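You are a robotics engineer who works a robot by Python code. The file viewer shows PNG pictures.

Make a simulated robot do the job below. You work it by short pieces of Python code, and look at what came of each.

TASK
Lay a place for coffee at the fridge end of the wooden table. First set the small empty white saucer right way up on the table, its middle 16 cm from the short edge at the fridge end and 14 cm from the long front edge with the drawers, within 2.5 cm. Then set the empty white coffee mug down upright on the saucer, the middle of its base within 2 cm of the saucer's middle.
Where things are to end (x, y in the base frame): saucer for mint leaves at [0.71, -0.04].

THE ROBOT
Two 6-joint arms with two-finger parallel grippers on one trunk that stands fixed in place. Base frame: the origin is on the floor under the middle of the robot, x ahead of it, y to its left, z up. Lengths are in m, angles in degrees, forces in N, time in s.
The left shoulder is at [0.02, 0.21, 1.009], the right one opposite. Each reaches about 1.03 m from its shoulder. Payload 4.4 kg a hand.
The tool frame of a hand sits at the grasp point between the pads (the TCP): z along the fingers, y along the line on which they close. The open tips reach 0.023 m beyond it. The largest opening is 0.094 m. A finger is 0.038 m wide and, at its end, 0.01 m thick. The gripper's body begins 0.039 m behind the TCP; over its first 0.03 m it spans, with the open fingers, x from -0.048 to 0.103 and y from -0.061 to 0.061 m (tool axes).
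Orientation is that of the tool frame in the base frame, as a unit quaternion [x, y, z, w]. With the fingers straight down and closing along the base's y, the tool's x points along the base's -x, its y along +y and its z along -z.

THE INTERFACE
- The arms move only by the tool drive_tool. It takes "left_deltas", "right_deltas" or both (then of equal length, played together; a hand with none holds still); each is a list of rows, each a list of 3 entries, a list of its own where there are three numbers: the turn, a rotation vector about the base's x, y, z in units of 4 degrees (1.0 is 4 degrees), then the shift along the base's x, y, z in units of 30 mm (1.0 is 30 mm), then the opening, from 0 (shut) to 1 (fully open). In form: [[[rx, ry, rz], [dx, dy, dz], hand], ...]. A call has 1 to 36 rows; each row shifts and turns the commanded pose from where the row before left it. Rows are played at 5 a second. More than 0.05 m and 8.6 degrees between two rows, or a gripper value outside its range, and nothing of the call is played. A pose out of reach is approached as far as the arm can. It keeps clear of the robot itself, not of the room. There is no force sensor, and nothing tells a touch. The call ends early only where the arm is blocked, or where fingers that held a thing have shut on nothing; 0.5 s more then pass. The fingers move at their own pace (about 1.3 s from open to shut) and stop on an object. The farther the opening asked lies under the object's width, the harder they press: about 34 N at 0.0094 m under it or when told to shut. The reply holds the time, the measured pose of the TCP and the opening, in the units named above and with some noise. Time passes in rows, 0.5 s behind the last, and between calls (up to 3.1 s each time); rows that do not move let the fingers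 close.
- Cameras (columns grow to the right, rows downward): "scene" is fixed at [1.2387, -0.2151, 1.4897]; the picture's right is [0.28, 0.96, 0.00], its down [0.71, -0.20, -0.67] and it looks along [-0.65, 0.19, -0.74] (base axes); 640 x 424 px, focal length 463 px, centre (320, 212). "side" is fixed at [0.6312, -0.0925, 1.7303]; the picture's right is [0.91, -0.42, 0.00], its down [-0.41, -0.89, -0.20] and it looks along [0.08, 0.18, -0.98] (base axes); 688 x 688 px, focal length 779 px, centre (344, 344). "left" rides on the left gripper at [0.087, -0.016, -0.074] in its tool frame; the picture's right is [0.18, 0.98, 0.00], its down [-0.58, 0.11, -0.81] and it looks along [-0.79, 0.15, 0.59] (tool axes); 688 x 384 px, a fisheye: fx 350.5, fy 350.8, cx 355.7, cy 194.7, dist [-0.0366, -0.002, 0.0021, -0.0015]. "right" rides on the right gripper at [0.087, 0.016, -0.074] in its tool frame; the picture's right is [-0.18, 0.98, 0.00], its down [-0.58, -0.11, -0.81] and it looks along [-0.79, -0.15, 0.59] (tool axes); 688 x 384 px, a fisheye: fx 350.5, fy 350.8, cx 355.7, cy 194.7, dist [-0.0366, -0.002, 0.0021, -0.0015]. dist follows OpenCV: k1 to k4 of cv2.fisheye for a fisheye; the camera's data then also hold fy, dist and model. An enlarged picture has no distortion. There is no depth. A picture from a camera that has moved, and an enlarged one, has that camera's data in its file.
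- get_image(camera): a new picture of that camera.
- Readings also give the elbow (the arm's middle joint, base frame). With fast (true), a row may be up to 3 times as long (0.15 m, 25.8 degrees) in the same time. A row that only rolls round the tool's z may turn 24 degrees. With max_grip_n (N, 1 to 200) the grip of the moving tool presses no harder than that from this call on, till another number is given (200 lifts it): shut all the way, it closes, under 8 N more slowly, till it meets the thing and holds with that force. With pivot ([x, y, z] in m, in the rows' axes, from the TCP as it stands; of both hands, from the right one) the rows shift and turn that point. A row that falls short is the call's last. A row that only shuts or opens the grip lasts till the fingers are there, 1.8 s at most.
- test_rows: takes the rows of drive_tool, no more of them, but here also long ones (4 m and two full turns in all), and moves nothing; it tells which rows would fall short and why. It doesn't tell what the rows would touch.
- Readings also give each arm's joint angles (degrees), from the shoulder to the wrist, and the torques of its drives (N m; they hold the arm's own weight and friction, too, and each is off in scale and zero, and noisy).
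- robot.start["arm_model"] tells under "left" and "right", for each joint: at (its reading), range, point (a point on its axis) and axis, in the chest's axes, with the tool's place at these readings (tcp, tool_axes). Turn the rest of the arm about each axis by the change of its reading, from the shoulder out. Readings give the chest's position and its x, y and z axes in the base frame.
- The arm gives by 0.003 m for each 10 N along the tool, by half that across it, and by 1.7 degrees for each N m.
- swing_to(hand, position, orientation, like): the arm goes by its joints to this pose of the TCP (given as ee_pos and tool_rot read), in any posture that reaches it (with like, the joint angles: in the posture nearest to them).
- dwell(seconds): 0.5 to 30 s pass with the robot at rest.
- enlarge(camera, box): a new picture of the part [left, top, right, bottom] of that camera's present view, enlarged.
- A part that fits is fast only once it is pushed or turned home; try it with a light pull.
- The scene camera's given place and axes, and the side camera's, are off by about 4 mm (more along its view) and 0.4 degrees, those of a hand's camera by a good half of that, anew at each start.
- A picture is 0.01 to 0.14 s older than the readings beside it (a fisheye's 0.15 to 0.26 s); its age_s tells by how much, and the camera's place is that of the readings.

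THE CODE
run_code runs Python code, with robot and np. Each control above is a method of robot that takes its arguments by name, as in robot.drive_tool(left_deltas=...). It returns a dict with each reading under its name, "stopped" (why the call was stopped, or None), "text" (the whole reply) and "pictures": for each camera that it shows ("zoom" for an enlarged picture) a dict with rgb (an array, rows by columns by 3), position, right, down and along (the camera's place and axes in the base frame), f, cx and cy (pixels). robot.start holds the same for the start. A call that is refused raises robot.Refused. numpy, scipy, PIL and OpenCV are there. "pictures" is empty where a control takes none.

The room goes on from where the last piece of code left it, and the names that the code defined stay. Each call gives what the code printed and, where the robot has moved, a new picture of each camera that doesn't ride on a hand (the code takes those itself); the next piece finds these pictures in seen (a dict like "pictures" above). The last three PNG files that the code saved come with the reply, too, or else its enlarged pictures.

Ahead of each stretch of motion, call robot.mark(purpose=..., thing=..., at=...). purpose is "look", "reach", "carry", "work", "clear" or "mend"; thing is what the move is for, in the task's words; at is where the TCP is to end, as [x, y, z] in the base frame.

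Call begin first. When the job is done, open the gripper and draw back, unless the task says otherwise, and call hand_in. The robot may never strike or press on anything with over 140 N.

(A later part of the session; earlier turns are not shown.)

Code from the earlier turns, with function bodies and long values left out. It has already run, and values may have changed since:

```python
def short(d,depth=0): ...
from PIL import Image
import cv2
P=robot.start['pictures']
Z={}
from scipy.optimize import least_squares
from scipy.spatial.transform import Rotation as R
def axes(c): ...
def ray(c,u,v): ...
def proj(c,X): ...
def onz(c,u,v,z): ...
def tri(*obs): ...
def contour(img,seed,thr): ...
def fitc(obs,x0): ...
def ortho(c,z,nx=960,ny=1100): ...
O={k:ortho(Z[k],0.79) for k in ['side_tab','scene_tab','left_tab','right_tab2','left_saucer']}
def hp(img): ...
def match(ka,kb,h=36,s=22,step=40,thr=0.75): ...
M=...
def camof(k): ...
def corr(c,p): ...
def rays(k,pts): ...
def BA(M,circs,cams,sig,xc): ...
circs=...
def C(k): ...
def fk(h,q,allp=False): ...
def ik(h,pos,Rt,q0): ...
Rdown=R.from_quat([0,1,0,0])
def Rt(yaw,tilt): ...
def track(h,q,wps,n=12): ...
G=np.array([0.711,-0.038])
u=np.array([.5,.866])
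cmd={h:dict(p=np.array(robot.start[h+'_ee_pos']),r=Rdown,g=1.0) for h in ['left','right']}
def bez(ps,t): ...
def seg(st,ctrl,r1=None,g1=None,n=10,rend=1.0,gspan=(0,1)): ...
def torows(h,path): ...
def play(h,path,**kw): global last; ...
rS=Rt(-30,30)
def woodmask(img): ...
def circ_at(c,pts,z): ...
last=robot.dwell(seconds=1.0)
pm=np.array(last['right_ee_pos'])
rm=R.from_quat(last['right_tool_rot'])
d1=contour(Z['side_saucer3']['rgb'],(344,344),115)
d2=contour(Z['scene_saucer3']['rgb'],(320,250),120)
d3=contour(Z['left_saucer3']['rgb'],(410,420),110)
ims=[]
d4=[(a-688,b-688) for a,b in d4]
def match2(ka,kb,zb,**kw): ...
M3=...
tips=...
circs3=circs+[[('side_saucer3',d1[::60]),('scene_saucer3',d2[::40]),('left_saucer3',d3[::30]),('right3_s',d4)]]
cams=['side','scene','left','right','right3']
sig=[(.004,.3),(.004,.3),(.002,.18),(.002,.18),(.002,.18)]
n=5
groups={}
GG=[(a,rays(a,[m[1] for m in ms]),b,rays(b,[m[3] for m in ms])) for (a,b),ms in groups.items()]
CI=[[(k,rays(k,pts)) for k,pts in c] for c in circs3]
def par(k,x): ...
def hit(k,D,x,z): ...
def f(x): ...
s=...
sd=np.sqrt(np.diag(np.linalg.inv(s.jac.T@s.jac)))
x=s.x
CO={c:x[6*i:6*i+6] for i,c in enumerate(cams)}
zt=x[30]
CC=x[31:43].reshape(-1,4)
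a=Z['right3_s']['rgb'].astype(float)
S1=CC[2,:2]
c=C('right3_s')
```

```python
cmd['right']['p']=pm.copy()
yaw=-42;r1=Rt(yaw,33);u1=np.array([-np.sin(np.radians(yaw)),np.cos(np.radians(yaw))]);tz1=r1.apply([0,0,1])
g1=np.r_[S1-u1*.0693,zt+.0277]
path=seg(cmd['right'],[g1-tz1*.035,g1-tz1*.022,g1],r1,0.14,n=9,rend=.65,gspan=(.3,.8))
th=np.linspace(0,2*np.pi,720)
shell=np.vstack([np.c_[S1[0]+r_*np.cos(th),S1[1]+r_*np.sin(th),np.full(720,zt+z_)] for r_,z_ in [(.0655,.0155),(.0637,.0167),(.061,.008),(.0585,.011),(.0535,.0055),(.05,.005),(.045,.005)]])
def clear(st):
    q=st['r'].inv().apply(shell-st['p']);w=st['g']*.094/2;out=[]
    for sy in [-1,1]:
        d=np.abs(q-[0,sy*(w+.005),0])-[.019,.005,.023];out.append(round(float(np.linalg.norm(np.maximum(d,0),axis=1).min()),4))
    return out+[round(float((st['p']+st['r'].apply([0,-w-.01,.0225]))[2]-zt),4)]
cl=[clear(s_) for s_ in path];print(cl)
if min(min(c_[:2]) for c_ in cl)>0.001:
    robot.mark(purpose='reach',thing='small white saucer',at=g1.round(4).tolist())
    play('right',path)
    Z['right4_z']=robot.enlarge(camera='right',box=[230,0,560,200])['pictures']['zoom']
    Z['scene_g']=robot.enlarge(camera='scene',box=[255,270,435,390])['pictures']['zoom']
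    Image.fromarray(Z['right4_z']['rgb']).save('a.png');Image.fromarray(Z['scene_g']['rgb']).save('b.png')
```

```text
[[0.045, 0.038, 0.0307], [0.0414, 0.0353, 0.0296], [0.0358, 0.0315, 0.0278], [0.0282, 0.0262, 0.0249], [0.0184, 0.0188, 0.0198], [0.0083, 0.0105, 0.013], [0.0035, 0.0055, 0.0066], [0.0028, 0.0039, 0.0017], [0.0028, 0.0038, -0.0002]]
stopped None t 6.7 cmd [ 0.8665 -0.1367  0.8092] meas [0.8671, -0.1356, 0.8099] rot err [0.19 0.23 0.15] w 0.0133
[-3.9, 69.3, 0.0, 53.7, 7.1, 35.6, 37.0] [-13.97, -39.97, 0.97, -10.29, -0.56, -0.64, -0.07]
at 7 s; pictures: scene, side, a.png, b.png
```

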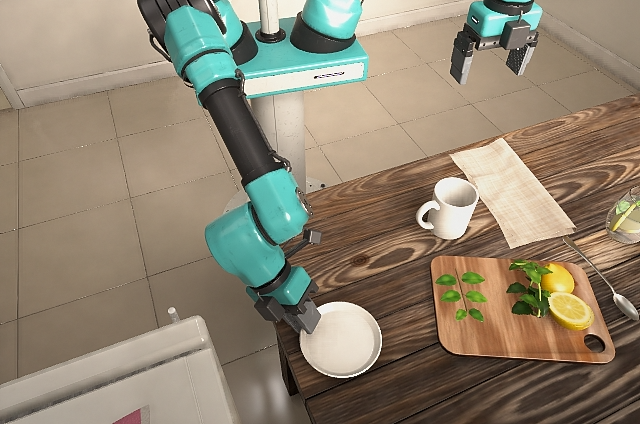

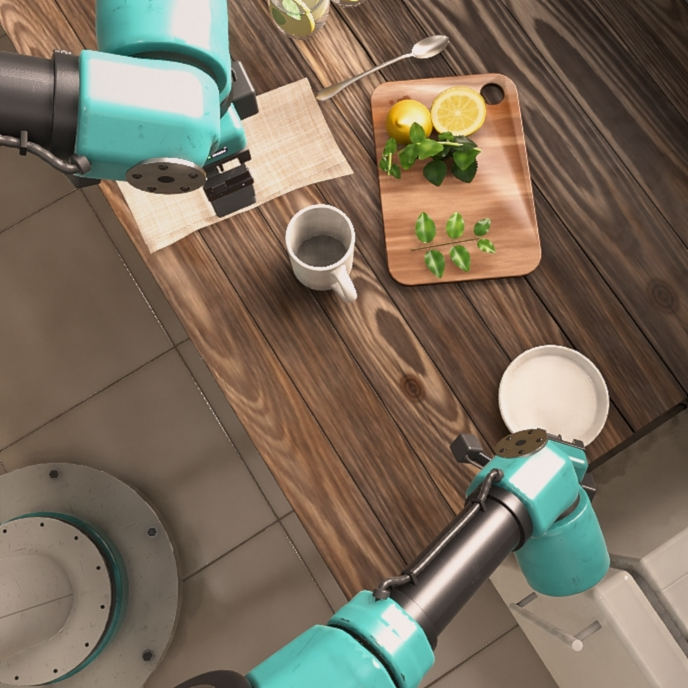

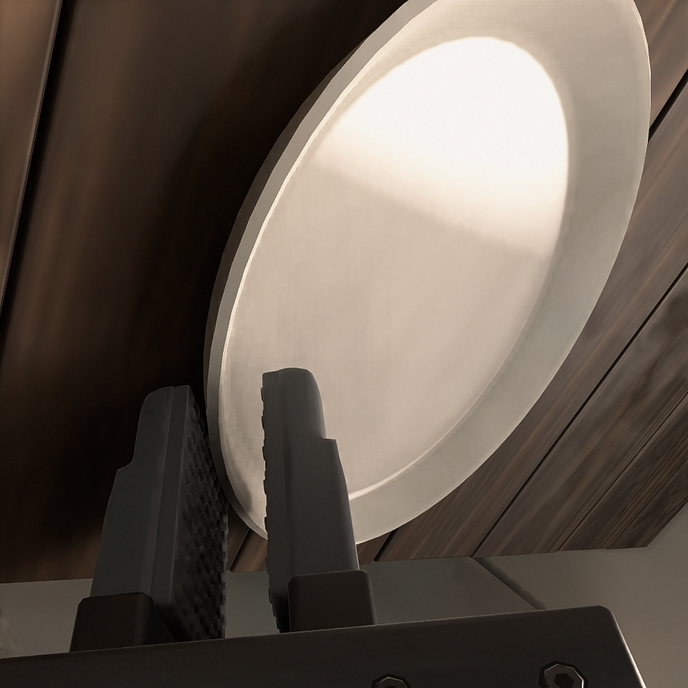

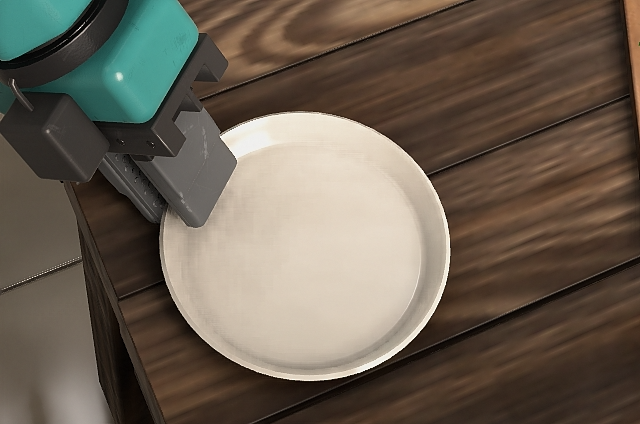

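```python
g2=g1+np.r_[-u1*.0015,-.0012]
robot.mark(purpose='reach',thing='small white saucer',at=g2.round(4).tolist())
play('right',[dict(p=g2,r=r1,g=.07),dict(p=g2,r=r1,g=0.),dict(p=g2,r=r1,g=0.)])
Z['right5_z']=robot.enlarge(camera='right',box=[230,0,560,200])['pictures']['zoom']
Z['scene_g2']=robot.enlarge(camera='scene',box=[255,270,435,390])['pictures']['zoom']
Image.fromarray(Z['right5_z']['rgb']).save('a.png');Image.fromarray(Z['scene_g2']['rgb']).save('b.png')
e=contour(Z['scene_g2']['rgb'],(320,250),120);e=e[(e[:,0]>245)|(e[:,1]>245)]
print(circ_at(C('scene_g2'),e[::15],.797))
```

```text
stopped None t 7.6 cmd [ 0.8655 -0.1378  0.808 ] meas [0.8671, -0.1372, 0.8102] rot err [0.15 0.13 0.12] w 0.0067
[-3.9, 69.2, 0.0, 53.8, 7.1, 35.7, 37.0] [-14.6, -38.71, 0.87, -9.62, -0.55, -0.49, 0.0]
(array([ 0.9105, -0.0828,  0.0654]), np.float64(0.00108))
at 8 s; pictures: scene, side, a.png, b.png
```

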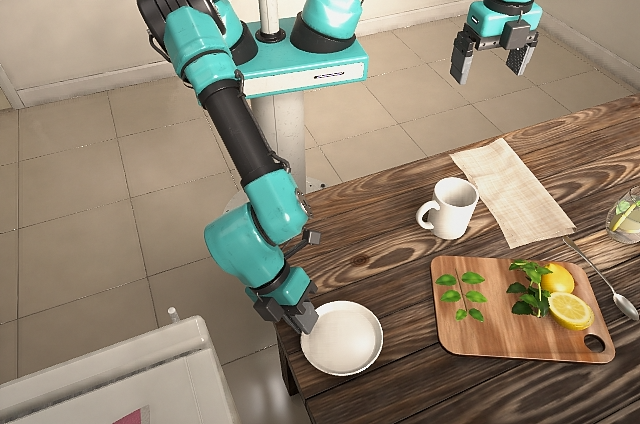

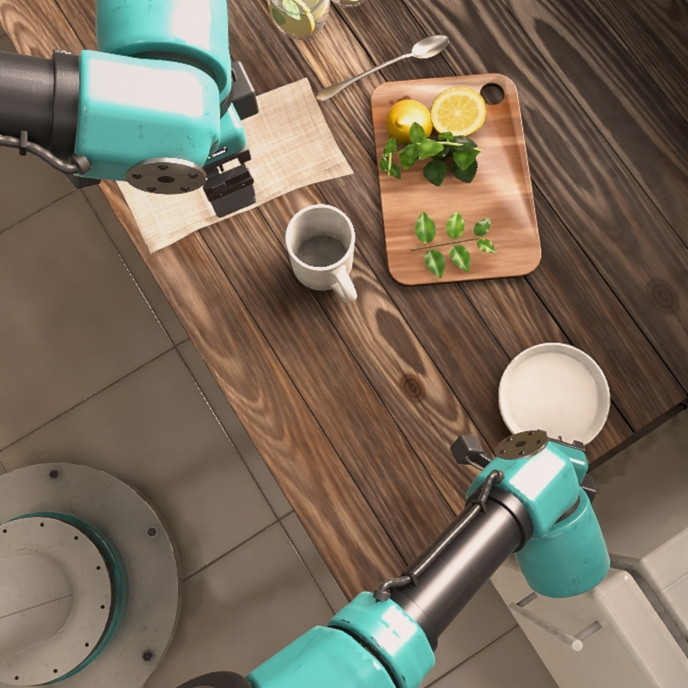

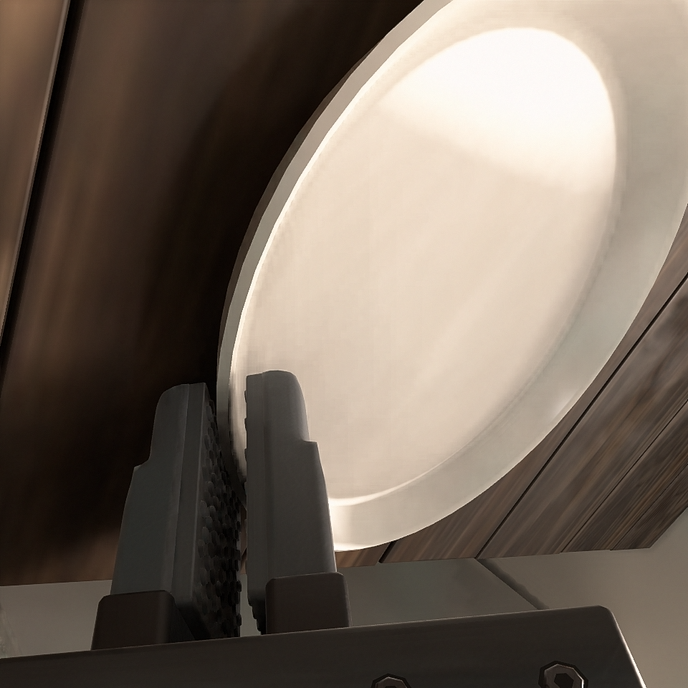

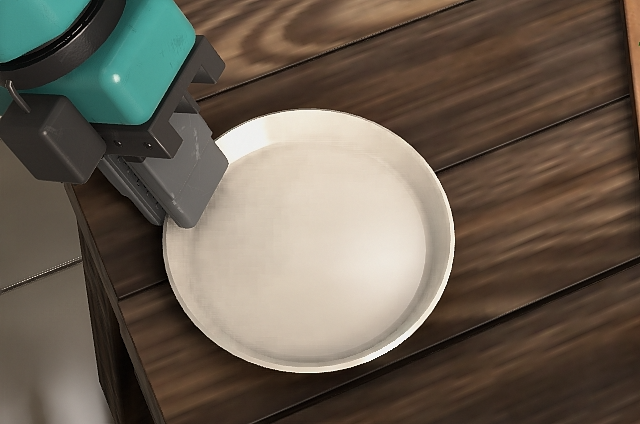

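```python
def fit3(obs,x0,rad):
    rs=[ray(c,*p) for c,pts in obs for p in pts];O_=np.array([r[0] for r in rs]);D=np.array([r[1] for r in rs])
    def f(x):
        nn=np.array([x[3],x[4],1.]);t=((x[:3]-O_)@nn)/(D@nn);return np.linalg.norm(O_+D*t[:,None]-x[:3],axis=1)-rad
    s=least_squares(f,np.r_[x0,0,0],loss='cauchy',f_scale=.0004,x_scale=[.001]*3+[.02]*2);return s.x,float(np.median(abs(s.fun)))
Z['side_g2']=robot.enlarge(camera='side',box=[476,320,636,480])['pictures']['zoom']
Z['left_g2']=robot.enlarge(camera='left',box=[60,50,190,150])['pictures']['zoom']
e1=contour(Z['side_g2']['rgb'],(344,300),115);e1=e1[e1[:,1]<460]
e3=contour(Z['left_g2']['rgb'],(430,430),110);e3=e3[e3[:,0]>340]
xs_,er=fit3([(C('scene_g2'),e[::10]),(C('side_g2'),e1[::15]),(C('left_g2'),e3[::10])],[.912,-.085,.80],.0654)
print(xs_.round(4),er,'tilt',np.degrees(xs_[3:]@u1),np.degrees(xs_[3:]@[u1[1],-u1[0]]))
pm=np.array(last['right_ee_pos']);off=r1.inv().apply(xs_[:3]-pm);print(off)
tl=float(np.clip(33+np.degrees(xs_[3:]@u1)+1,28,33));r2=Rt(-30,tl)
G=np.array([.712,-.038])
p2=np.r_[G,.797]-r2.apply(off);print(p2,tl)
hov=p2+[0,0,.015]
path=seg(cmd['right'],[g2+[0,0,.05],g2+[-.02,0,.06],hov+[0.01,0,.04],hov],r2,0.,n=15,rend=.9)
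robot.mark(purpose='carry',thing='small white saucer',at=p2.round(4).tolist())
play('right',path)
Z['right6_z']=robot.enlarge(camera='right',box=[230,0,560,200])['pictures']['zoom']
Z['scene_h']=robot.enlarge(camera='scene',box=[255,180,405,280])['pictures']['zoom']
Image.fromarray(Z['right6_z']['rgb']).save('a.png');Image.fromarray(Z['scene_h']['rgb']).save('b.png')
```

```text
[ 0.9128 -0.0838  0.8015 -0.0609 -0.0609] 0.00018052364459457404 tilt -4.929257338459076 -0.25613297674685187
[0.0017339  0.05421428 0.04556733]
[ 0.67873907 -0.09907742  0.81048465] 29.070742661540926
stopped None t 10.9 cmd [ 0.6787 -0.0991  0.8255] meas [0.6791, -0.0977, 0.8267] rot err [ 0.09  0.1  -0.02] w 0.0066
[-8.8, 51.5, 0.0, 96.0, 11.3, 18.0, 26.0] [-11.93, -33.78, 0.78, -8.46, -0.39, -0.4, 0.0]
at 11 s; pictures: scene, side, a.png, b.png
```

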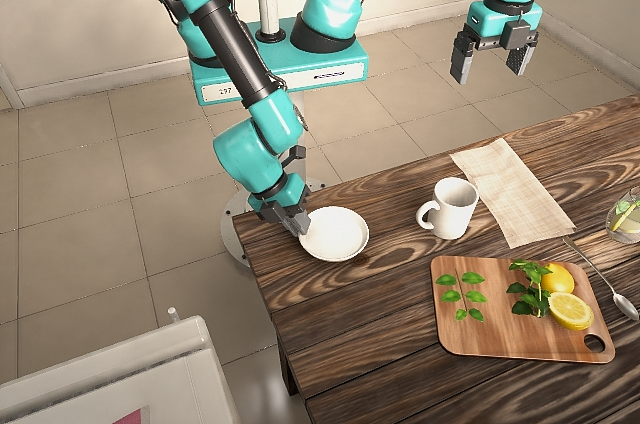

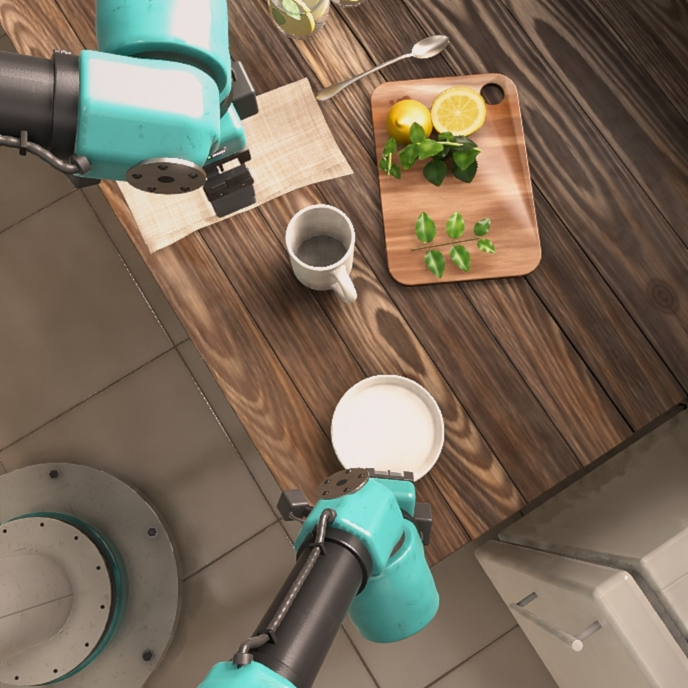

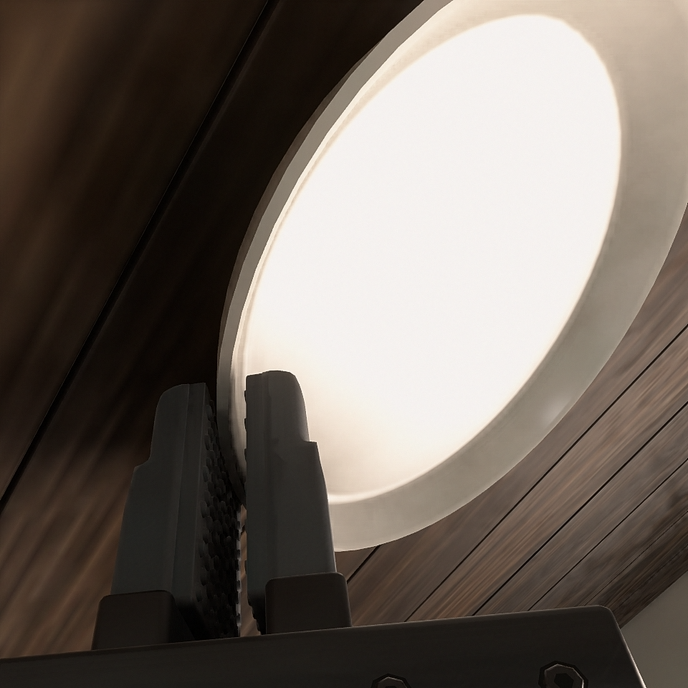

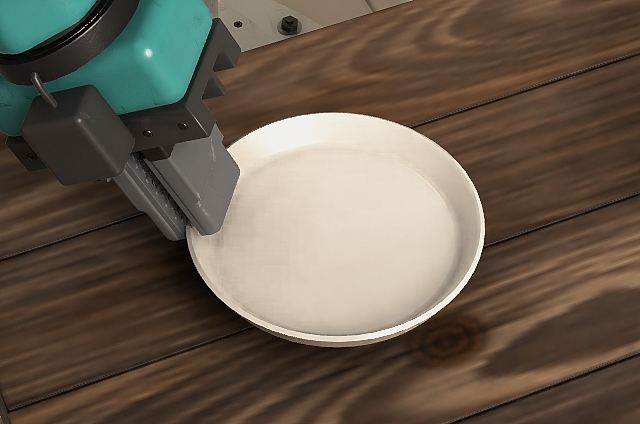

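```python
pd=p2+np.array([-.0004,-.0012,-.0008]);tz2=r2.apply([0,0,1])
robot.mark(purpose='carry',thing='small white saucer',at=pd.round(4).tolist())
play('right',seg(cmd['right'],[pd],n=5))
park=np.array([.57,-.28,.97])
robot.mark(purpose='clear',thing='small white saucer',at=park.tolist())
path=[dict(p=pd,r=r2,g=.16)]
path+=seg(path[-1],[pd-tz2*.06,pd-tz2*.13,park],r2,.16,n=11)
print(robot.test_rows(right_deltas=torows('right',path))['text'])
play('right',path)
Z['side_p']=robot.enlarge(camera='side',box=[308,352,468,512])['pictures']['zoom']
Z['scene_p']=robot.enlarge(camera='scene',box=[255,190,405,290])['pictures']['zoom']
Z['side_mug2']=robot.enlarge(camera='side',box=[262,192,382,312])['pictures']['zoom']
f1=contour(Z['side_p']['rgb'],(344,344),115);f2=contour(Z['scene_p']['rgb'],(330,210),125)
print(circ_at(C('side_p'),f1[::15],.797),circ_at(C('scene_p'),f2[::10],.797))
Image.fromarray(Z['scene_p']['rgb']).save('a.png');Image.fromarray(Z['side_mug2']['rgb']).save('b.png')
```

```text
stopped None t 12.2 cmd [ 0.6783 -0.1003  0.8097] meas [0.6772, -0.0995, 0.8117] rot err [ 0.33  0.03 -0.03] w 0.0066
[-8.0, 52.7, 0.0, 95.9, 12.9, 17.1, 23.7] [-11.0, -32.07, 0.81, -7.53, -0.5, -0.51, 0.01]
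every row is in reach
stopped None t 15.2 cmd [ 0.57 -0.28  0.97] meas [0.5706, -0.2772, 0.9716] rot err [ 0.31 -0.07 -0.06] w 0.0147
[3.0, 25.0, 0.0, 110.5, 12.7, 31.3, 14.5] [-8.42, -23.82, 0.77, -8.86, -0.57, -0.23, 0.02]
(array([ 0.7128, -0.0386,  0.0654]), np.float64(0.00047)) (array([ 0.7122, -0.0385,  0.0654]), np.float64(0.00034))
at 15 s; pictures: scene, side, a.png, b.png
```

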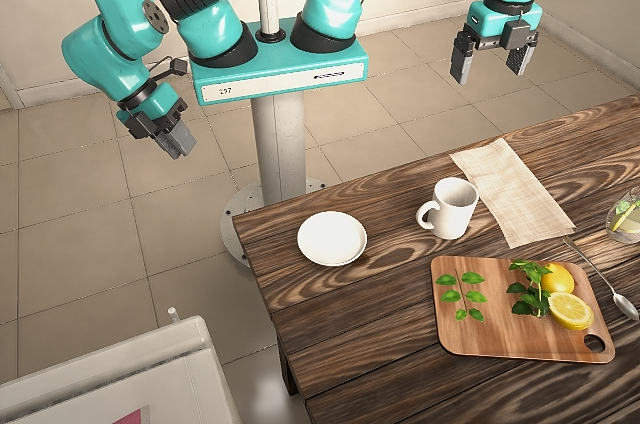

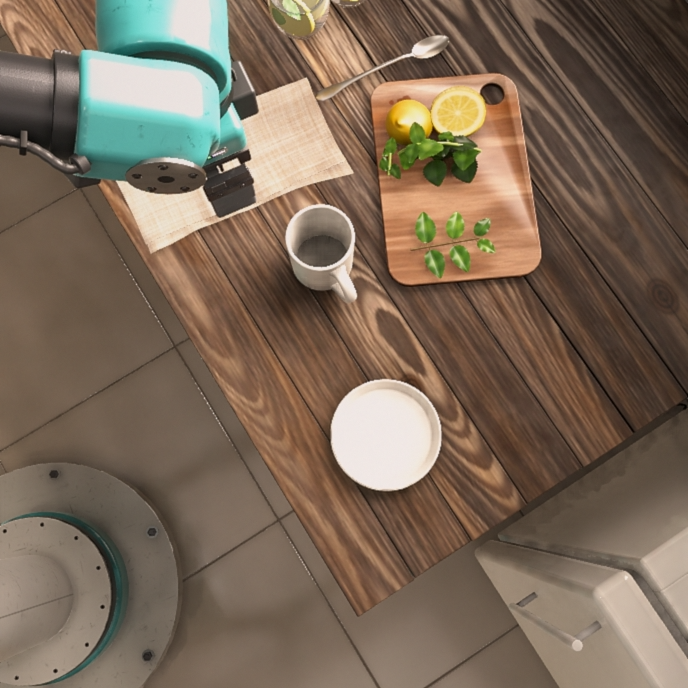

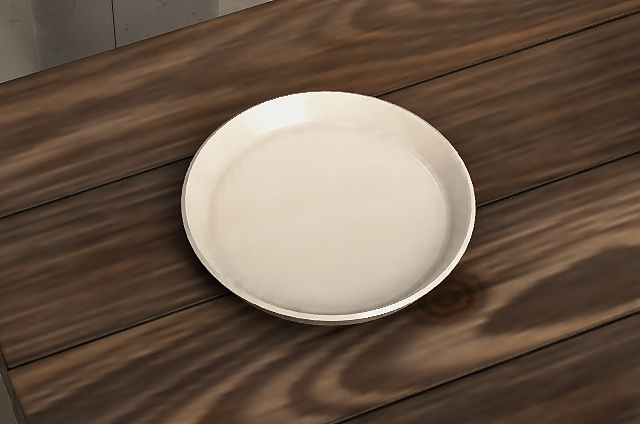

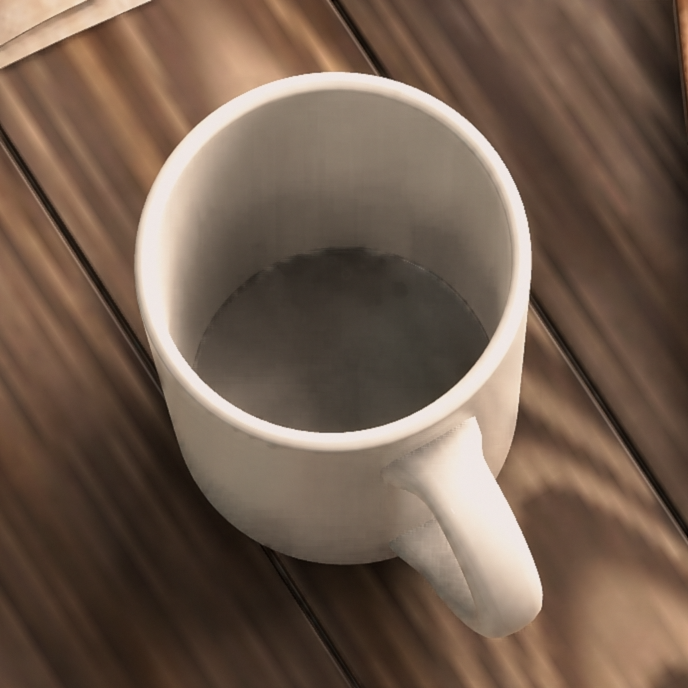

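```python
Mg=CC[1,:2];rM=Rt(-75,0)
cmd['left']['p']=np.array(last['left_ee_pos'])
hv=np.r_[Mg,.922]
path=seg(cmd['left'],[hv+[0,0,.08],hv],rM,1.,n=15,rend=.95)
print(robot.test_rows(left_deltas=torows('left',path))['text'])
robot.mark(purpose='reach',thing='white coffee mug',at=[round(Mg[0],4),round(Mg[1],4),.856])
play('left',path)
Z['left2_z']=robot.enlarge(camera='left',box=[150,0,560,260])['pictures']['zoom']
Z['scene_m']=robot.enlarge(camera='scene',box=[370,120,565,250])['pictures']['zoom']
Rrel=R.from_quat(last['left_tool_rot'])*Rdown.inv()
CO['left2']=np.r_[Rrel.apply(CO['left'][:3]),Rrel.apply(CO['left'][3:])]
for k,nm in [('left2_z','a.png'),('scene_m','b.png')]:
    a=Z[k]['rgb'].copy()
    for p in proj(C(k),np.c_[Mg[0]+.0397*np.cos(th[::20]),Mg[1]+.0397*np.sin(th[::20]),np.full(36,.876)]): cv2.circle(a,(int(p[0]),int(p[1])),1,(255,0,0),-1)
    for sx in [-1,1]:
        for yy in [-.048,.048]:
            p=proj(C(k),np.array(last['left_ee_pos'])+rM.apply([.018*sx,yy,.022]))[0];cv2.circle(a,(int(p[0]),int(p[1])),2,(0,255,0),-1)
    Image.fromarray(a).save(nm)
```

```text
every row is in reach
stopped None t 18.5 cmd [0.7338 0.1917 0.922 ] meas [0.7327, 0.1914, 0.9192] rot err [-0.18  0.14 -0.05] w 0.0938
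[-8.9, 50.4, 0.0, 80.4, -24.1, 55.1, -51.1] [-12.39, -34.55, 0.3, -9.55, -0.82, 0.0, 0.03]
at 19 s; pictures: scene, side, a.png, b.png
```

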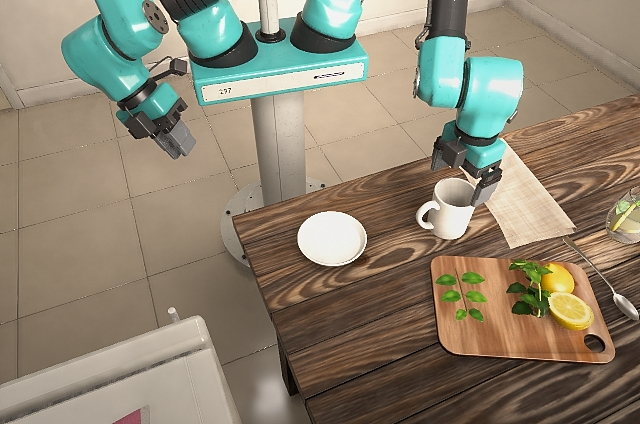

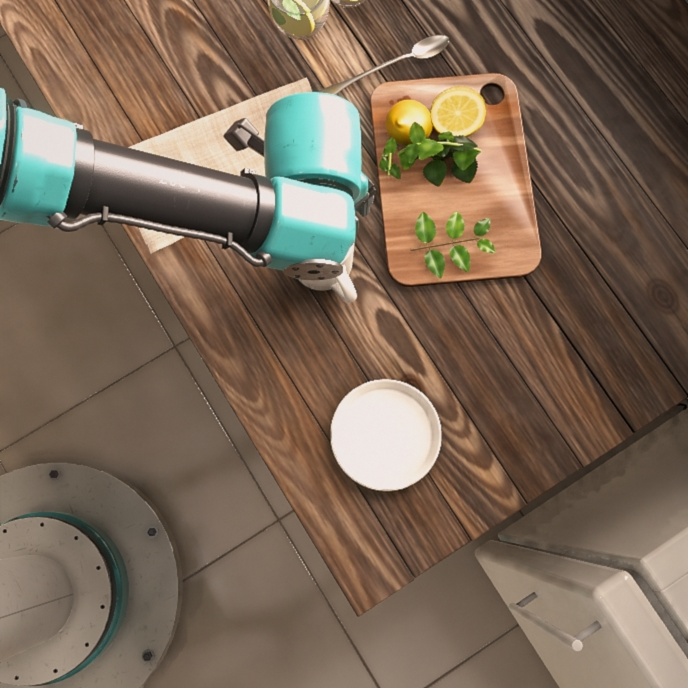

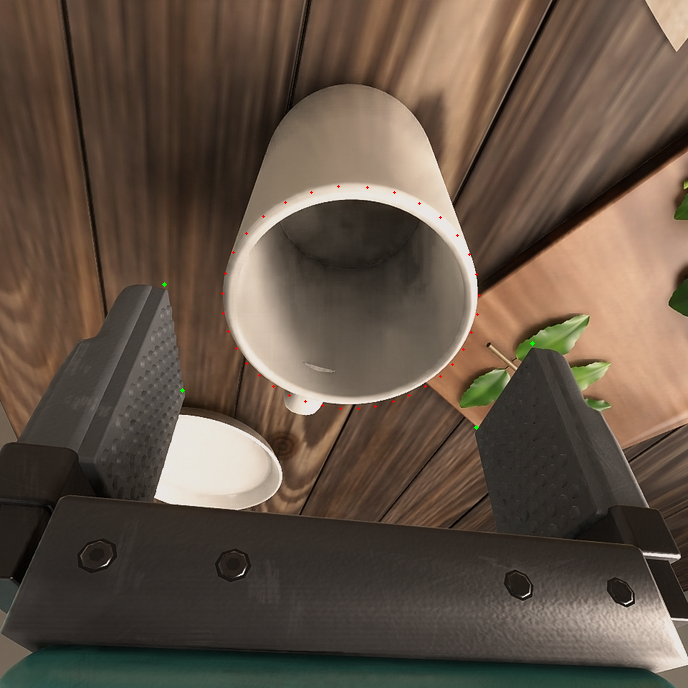

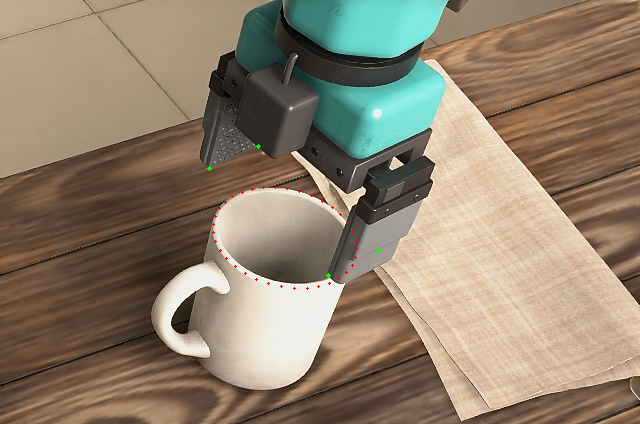

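```python
cmd['left']['p']=np.array(last['left_ee_pos'])
gm=np.r_[Mg,.856]
robot.mark(purpose='reach',thing='white coffee mug',at=gm.round(4).tolist())
path=seg(cmd['left'],[gm],n=7);path+=[dict(p=gm,r=rM,g=0.)]
play('left',path,max_grip_n=30)
Z['left2_g']=robot.enlarge(camera='left',box=[150,0,560,260])['pictures']['zoom']
Z['scene_m2']=robot.enlarge(camera='scene',box=[370,120,565,250])['pictures']['zoom']
Z['side_p']=robot.enlarge(camera='side',box=[308,352,468,512])['pictures']['zoom']
f1=contour(Z['side_p']['rgb'],(344,344),115);print(circ_at(C('side_p'),f1[::15],.797))
Image.fromarray(Z['left2_g']['rgb']).save('a.png');Image.fromarray(Z['scene_m2']['rgb']).save('b.png')
```

```text
stopped None t 21.1 cmd [0.7338 0.1917 0.856 ] meas [0.7347, 0.1915, 0.8584] rot err [-0.09  0.07 -0.05] w 0.0795
[-7.1, 54.6, 0.0, 81.7, -26.3, 49.5, -49.5] [-13.29, -35.52, 1.0, -8.23, -0.77, -0.1, -0.04]
(array([ 0.7127, -0.0386,  0.0654]), np.float64(0.00046))
at 21 s; pictures: scene, side, a.png, b.png
```

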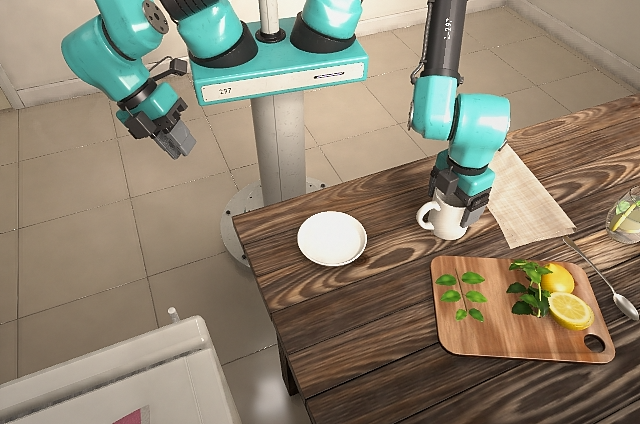

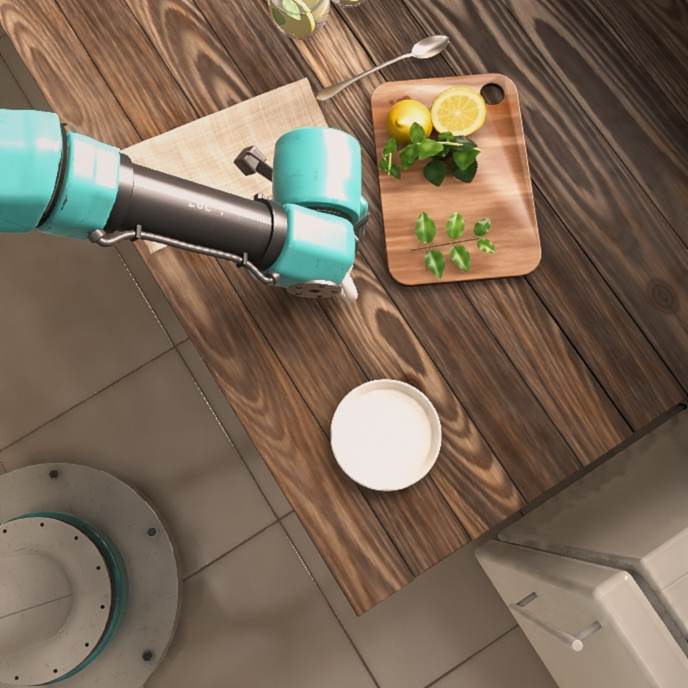

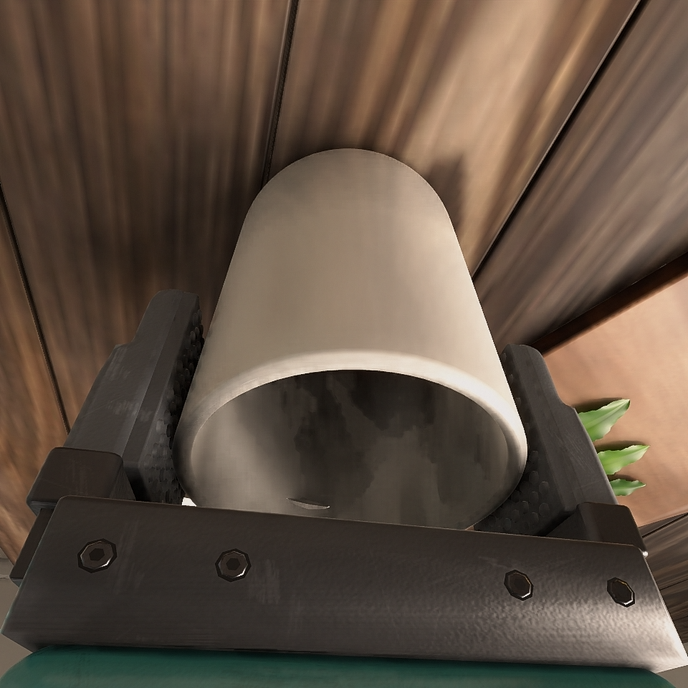

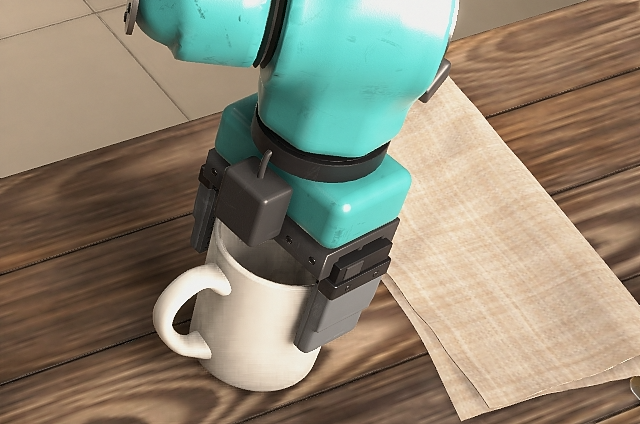

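```python
cmd['left']['p']=np.array(last['left_ee_pos']);zg=cmd['left']['p'][2]
S2=np.array([.7125,-.0386])
hv=np.r_[S2,zg+.03];p0=cmd['left']['p']
path=seg(cmd['left'],[p0+[0,0,.06],p0+[0,-.03,.07],hv+[0,0.01,.045],hv],n=15)
print(robot.test_rows(left_deltas=torows('left',path))['text'])
robot.mark(purpose='carry',thing='white coffee mug',at=[.7125,-.0386,round(zg+.004,4)])
play('left',path)
Z['left2_h']=robot.enlarge(camera='left',box=[150,0,560,260])['pictures']['zoom']
Z['scene_m3']=robot.enlarge(camera='scene',box=[235,150,430,280])['pictures']['zoom']
pl=np.array(last['left_ee_pos'])
for k,nm in [('left2_h','a.png'),('scene_m3','b.png')]:
    a=Z[k]['rgb'].copy()
    for p in proj(C(k),np.c_[S2[0]+.0654*np.cos(th[::20]),S2[1]+.0654*np.sin(th[::20]),np.full(36,.797)]): cv2.circle(a,(int(p[0]),int(p[1])),1,(255,0,0),-1)
    for p in proj(C(k),np.c_[pl[0]+.039*np.cos(th[::20]),pl[1]+.039*np.sin(th[::20]),np.full(36,zt+pl[2]-zg+.003)]): cv2.circle(a,(int(p[0]),int(p[1])),1,(0,160,0),-1)
    Image.fromarray(a).save(nm)
```

```text
every row is in reach
stopped None t 24.4 cmd [ 0.7125 -0.0386  0.8884] meas [0.7131, -0.0388, 0.8879] rot err [-0.2   0.3  -0.05] w 0.0795
[-25.0, 61.4, 0.0, 74.9, -22.1, 54.7, -35.3] [-12.49, -38.44, 1.18, -9.42, -1.0, -0.11, -0.19]
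at 24 s; pictures: scene, side, a.png, b.png
```

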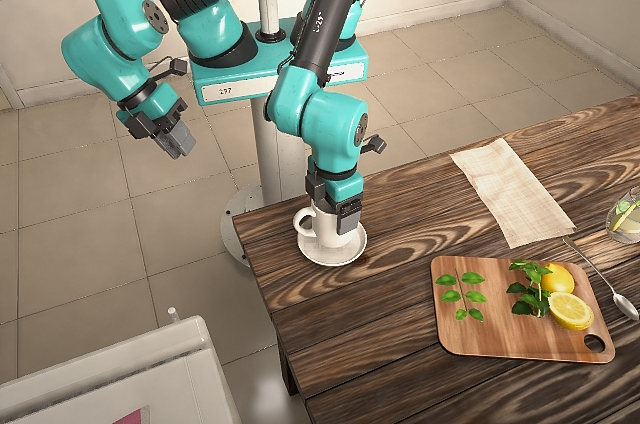

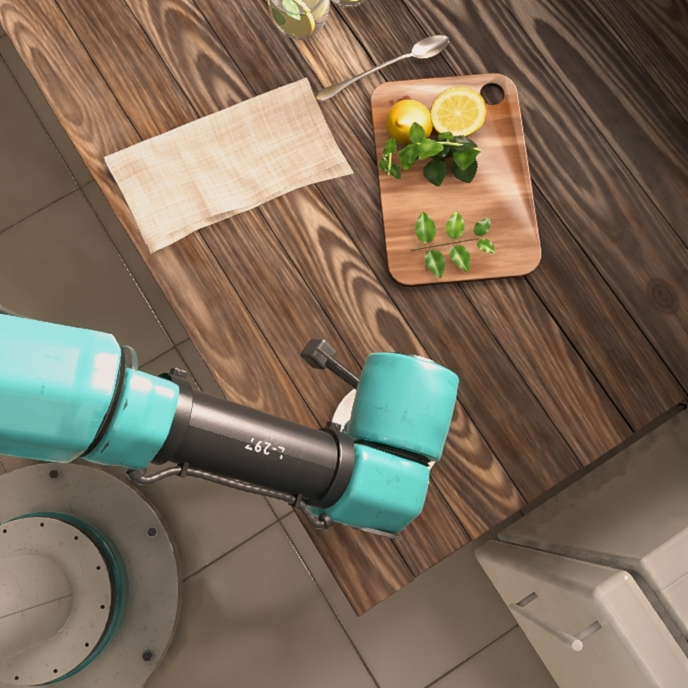

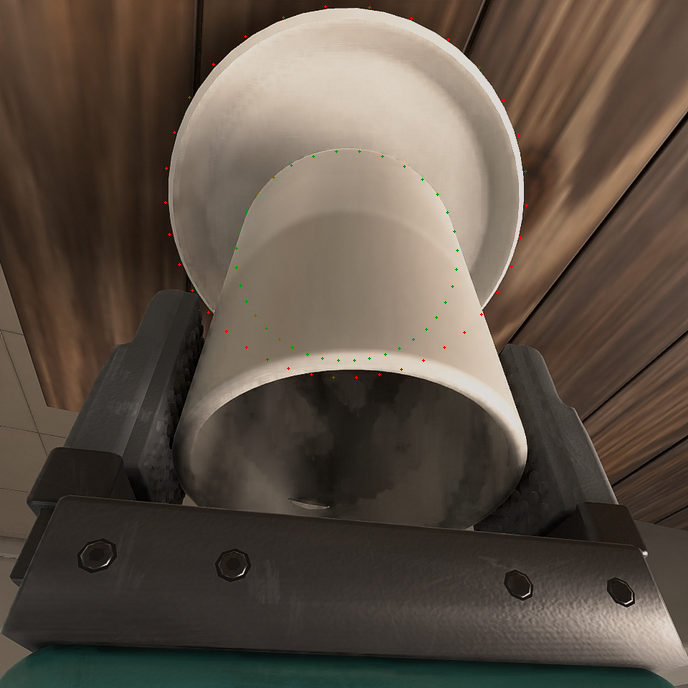

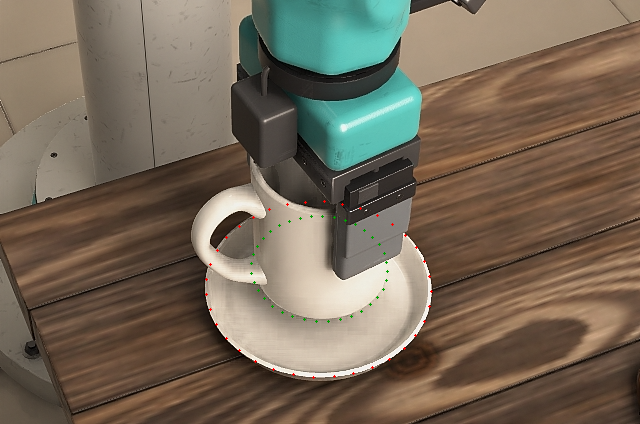

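```python
pd=np.r_[S2,zg+.002]
robot.mark(purpose='carry',thing='white coffee mug',at=pd.round(4).tolist())
play('left',seg(cmd['left'],[pd],n=6))
Z['left2_i']=robot.enlarge(camera='left',box=[150,0,560,260])['pictures']['zoom']
Z['scene_m4']=robot.enlarge(camera='scene',box=[235,150,430,280])['pictures']['zoom']
Image.fromarray(Z['left2_i']['rgb']).save('a.png');Image.fromarray(Z['scene_m4']['rgb']).save('b.png')
```

```text
stopped None t 25.8 cmd [ 0.7125 -0.0386  0.8604] meas [0.7141, -0.0373, 0.8632] rot err [-0.07 -0.09  0.11] w 0.0795
[-24.3, 62.9, 0.0, 75.6, -23.2, 52.3, -34.6] [-12.48, -32.32, 1.1, -7.95, -0.42, -0.46, -0.11]
at 26 s; pictures: scene, side, a.png, b.png
```

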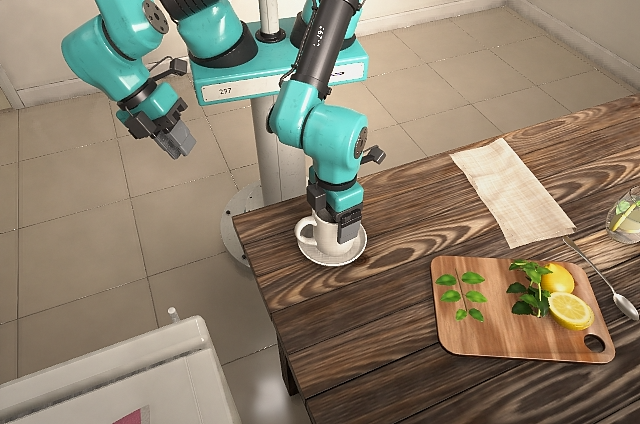

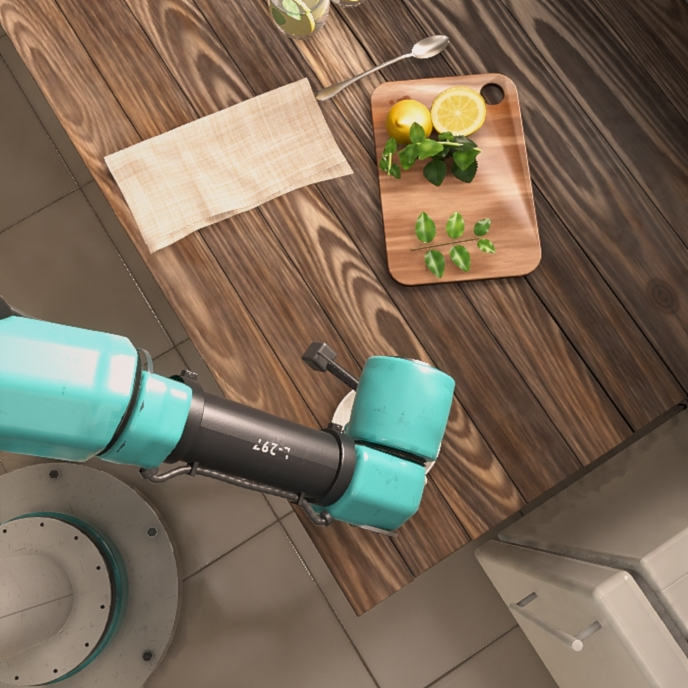

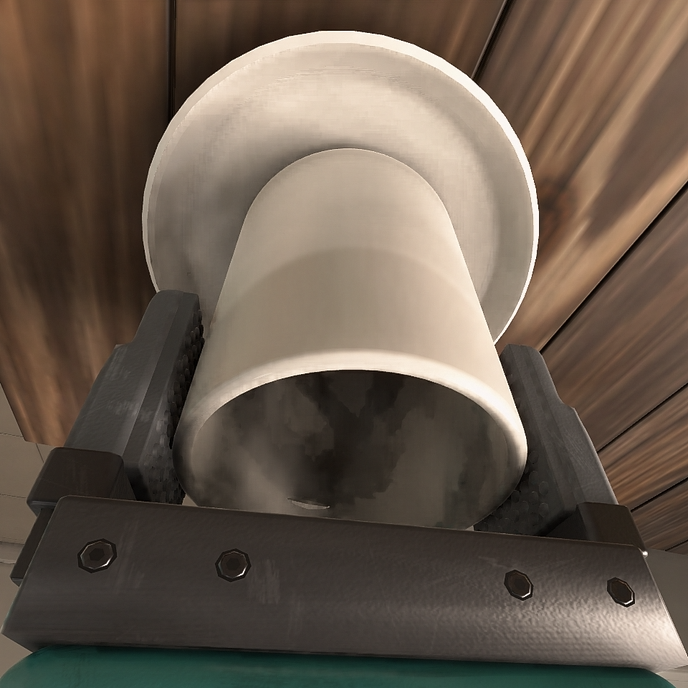

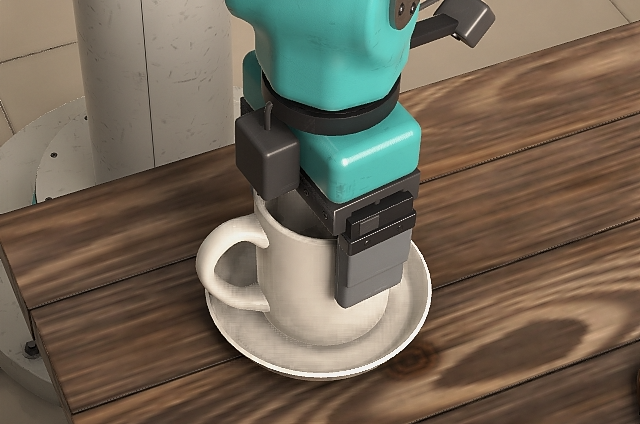

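```python
park=np.array([.65,.15,1.04])
path=[dict(p=pd,r=rM,g=1.)]
path+=seg(path[-1],[pd+[.001,.001,.08],pd+[.001,.001,.12],pd+[0,0,.17],park],n=13)
print([ (s_['p']-pd).round(3).tolist() for s_ in path[:7]])
print(robot.test_rows(left_deltas=torows('left',path))['text'])
robot.mark(purpose='clear',thing='white coffee mug',at=park.tolist())
play('left',path)
Z['side_e']=robot.enlarge(camera='side',box=[308,352,468,512])['pictures']['zoom']
Z['scene_e']=robot.enlarge(camera='scene',box=[250,170,410,276])['pictures']['zoom']
Image.fromarray(Z['side_e']['rgb']).save('a.png');Image.fromarray(Z['scene_e']['rgb']).save('b.png')
```

```text
[[0.0, 0.0, 0.0], [0.0, 0.0, 0.005], [0.0, 0.0, 0.021], [0.0, 0.001, 0.044], [0.0, 0.002, 0.073], [-0.001, 0.007, 0.106], [-0.008, 0.026, 0.136]]
every row is in reach
stopped None t 29.2 cmd [0.65 0.15 1.04] meas [0.6503, 0.1511, 1.0398] rot err [-0.23 -0.11  0.11] w 0.0935
[-17.2, 36.0, 0.0, 92.9, -22.3, 59.1, -45.0] [-11.06, -27.17, 1.33, -10.16, -0.9, 0.09, -0.04]
at 29 s; pictures: scene, side, a.png, b.png
```

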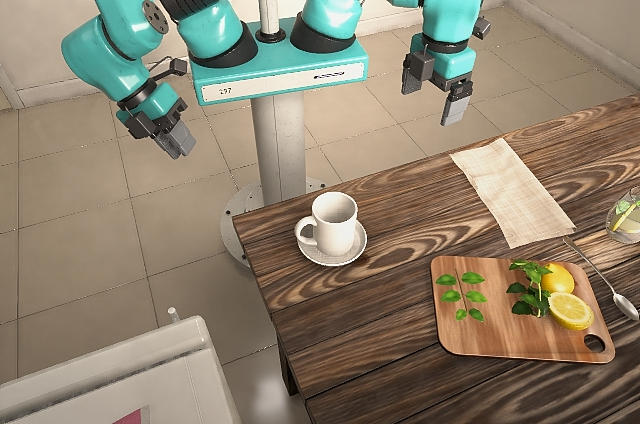

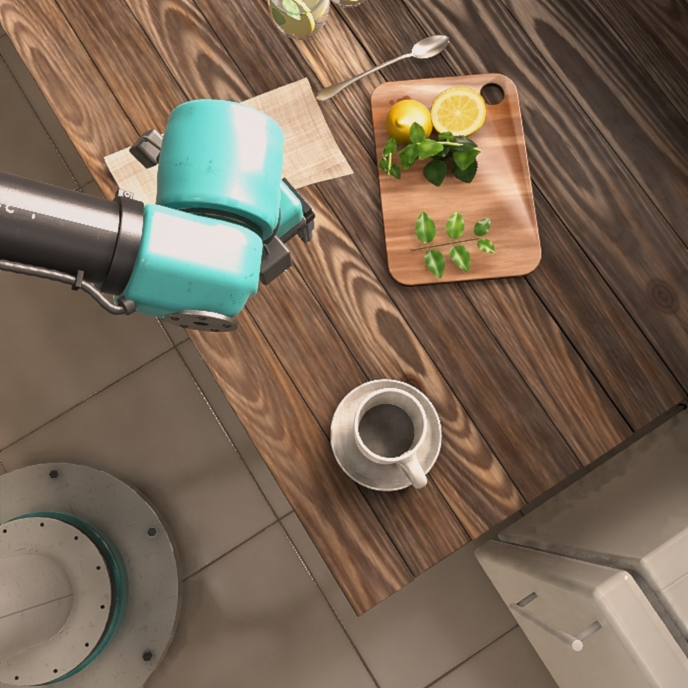

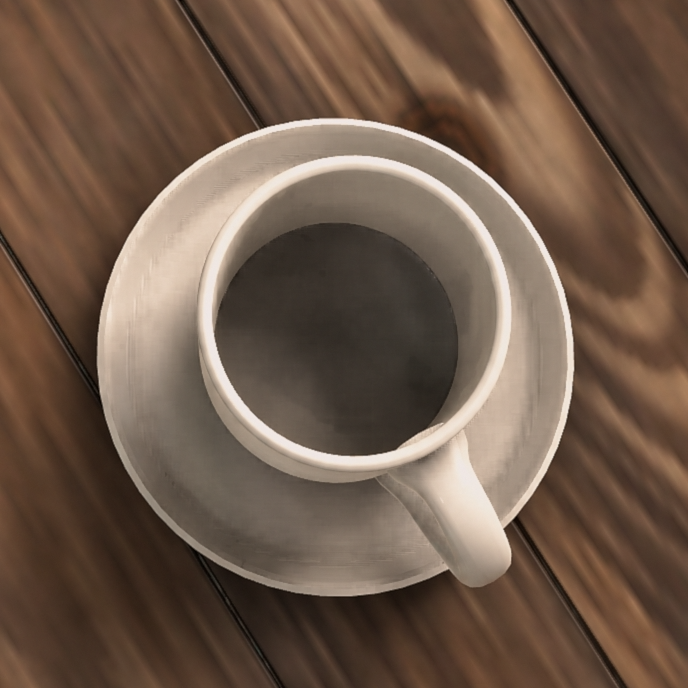

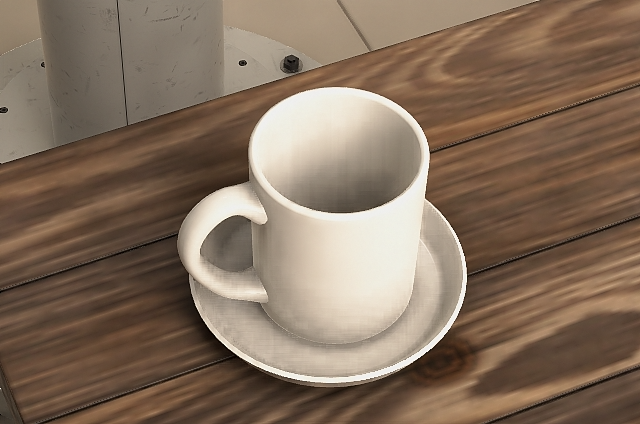

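```python
sc,_=circ_at(C('side_e'),[(335,118),(97,358),(574,355),(335,597),(167,188),(504,188),(167,527)],.797)
mg,_=fitc([(C('side_e'),[(354,155),(198,312),(511,312),(354,471),(243,202),(465,202)]),(C('scene_e'),[(335,87),(248,152),(430,155),(340,221)])],[.71,-.04,.88,.04])
K=onz(C('side_corner'),200,504,zt)[:2];a=np.array([np.cos(np.radians(7.5)),np.sin(np.radians(7.5))]);b=np.array([-a[1],a[0]])
print('saucer',sc,'from front edge',(sc[:2]-K)@a,'from short edge',(sc[:2]-K)@b,'mug',mg,'offset',np.linalg.norm(mg[:2]-sc[:2]))
```

```text
saucer [ 0.7123 -0.0391  0.066 ] from front edge 0.13967713770960338 from short edge 0.15800837962032305 mug [ 0.7143 -0.0366  0.881   0.0398] offset 0.003201562118716427
at 29 s; pictures: none, as the robot has not moved
```

Request:
hand_in()

```text
Handed in.
```

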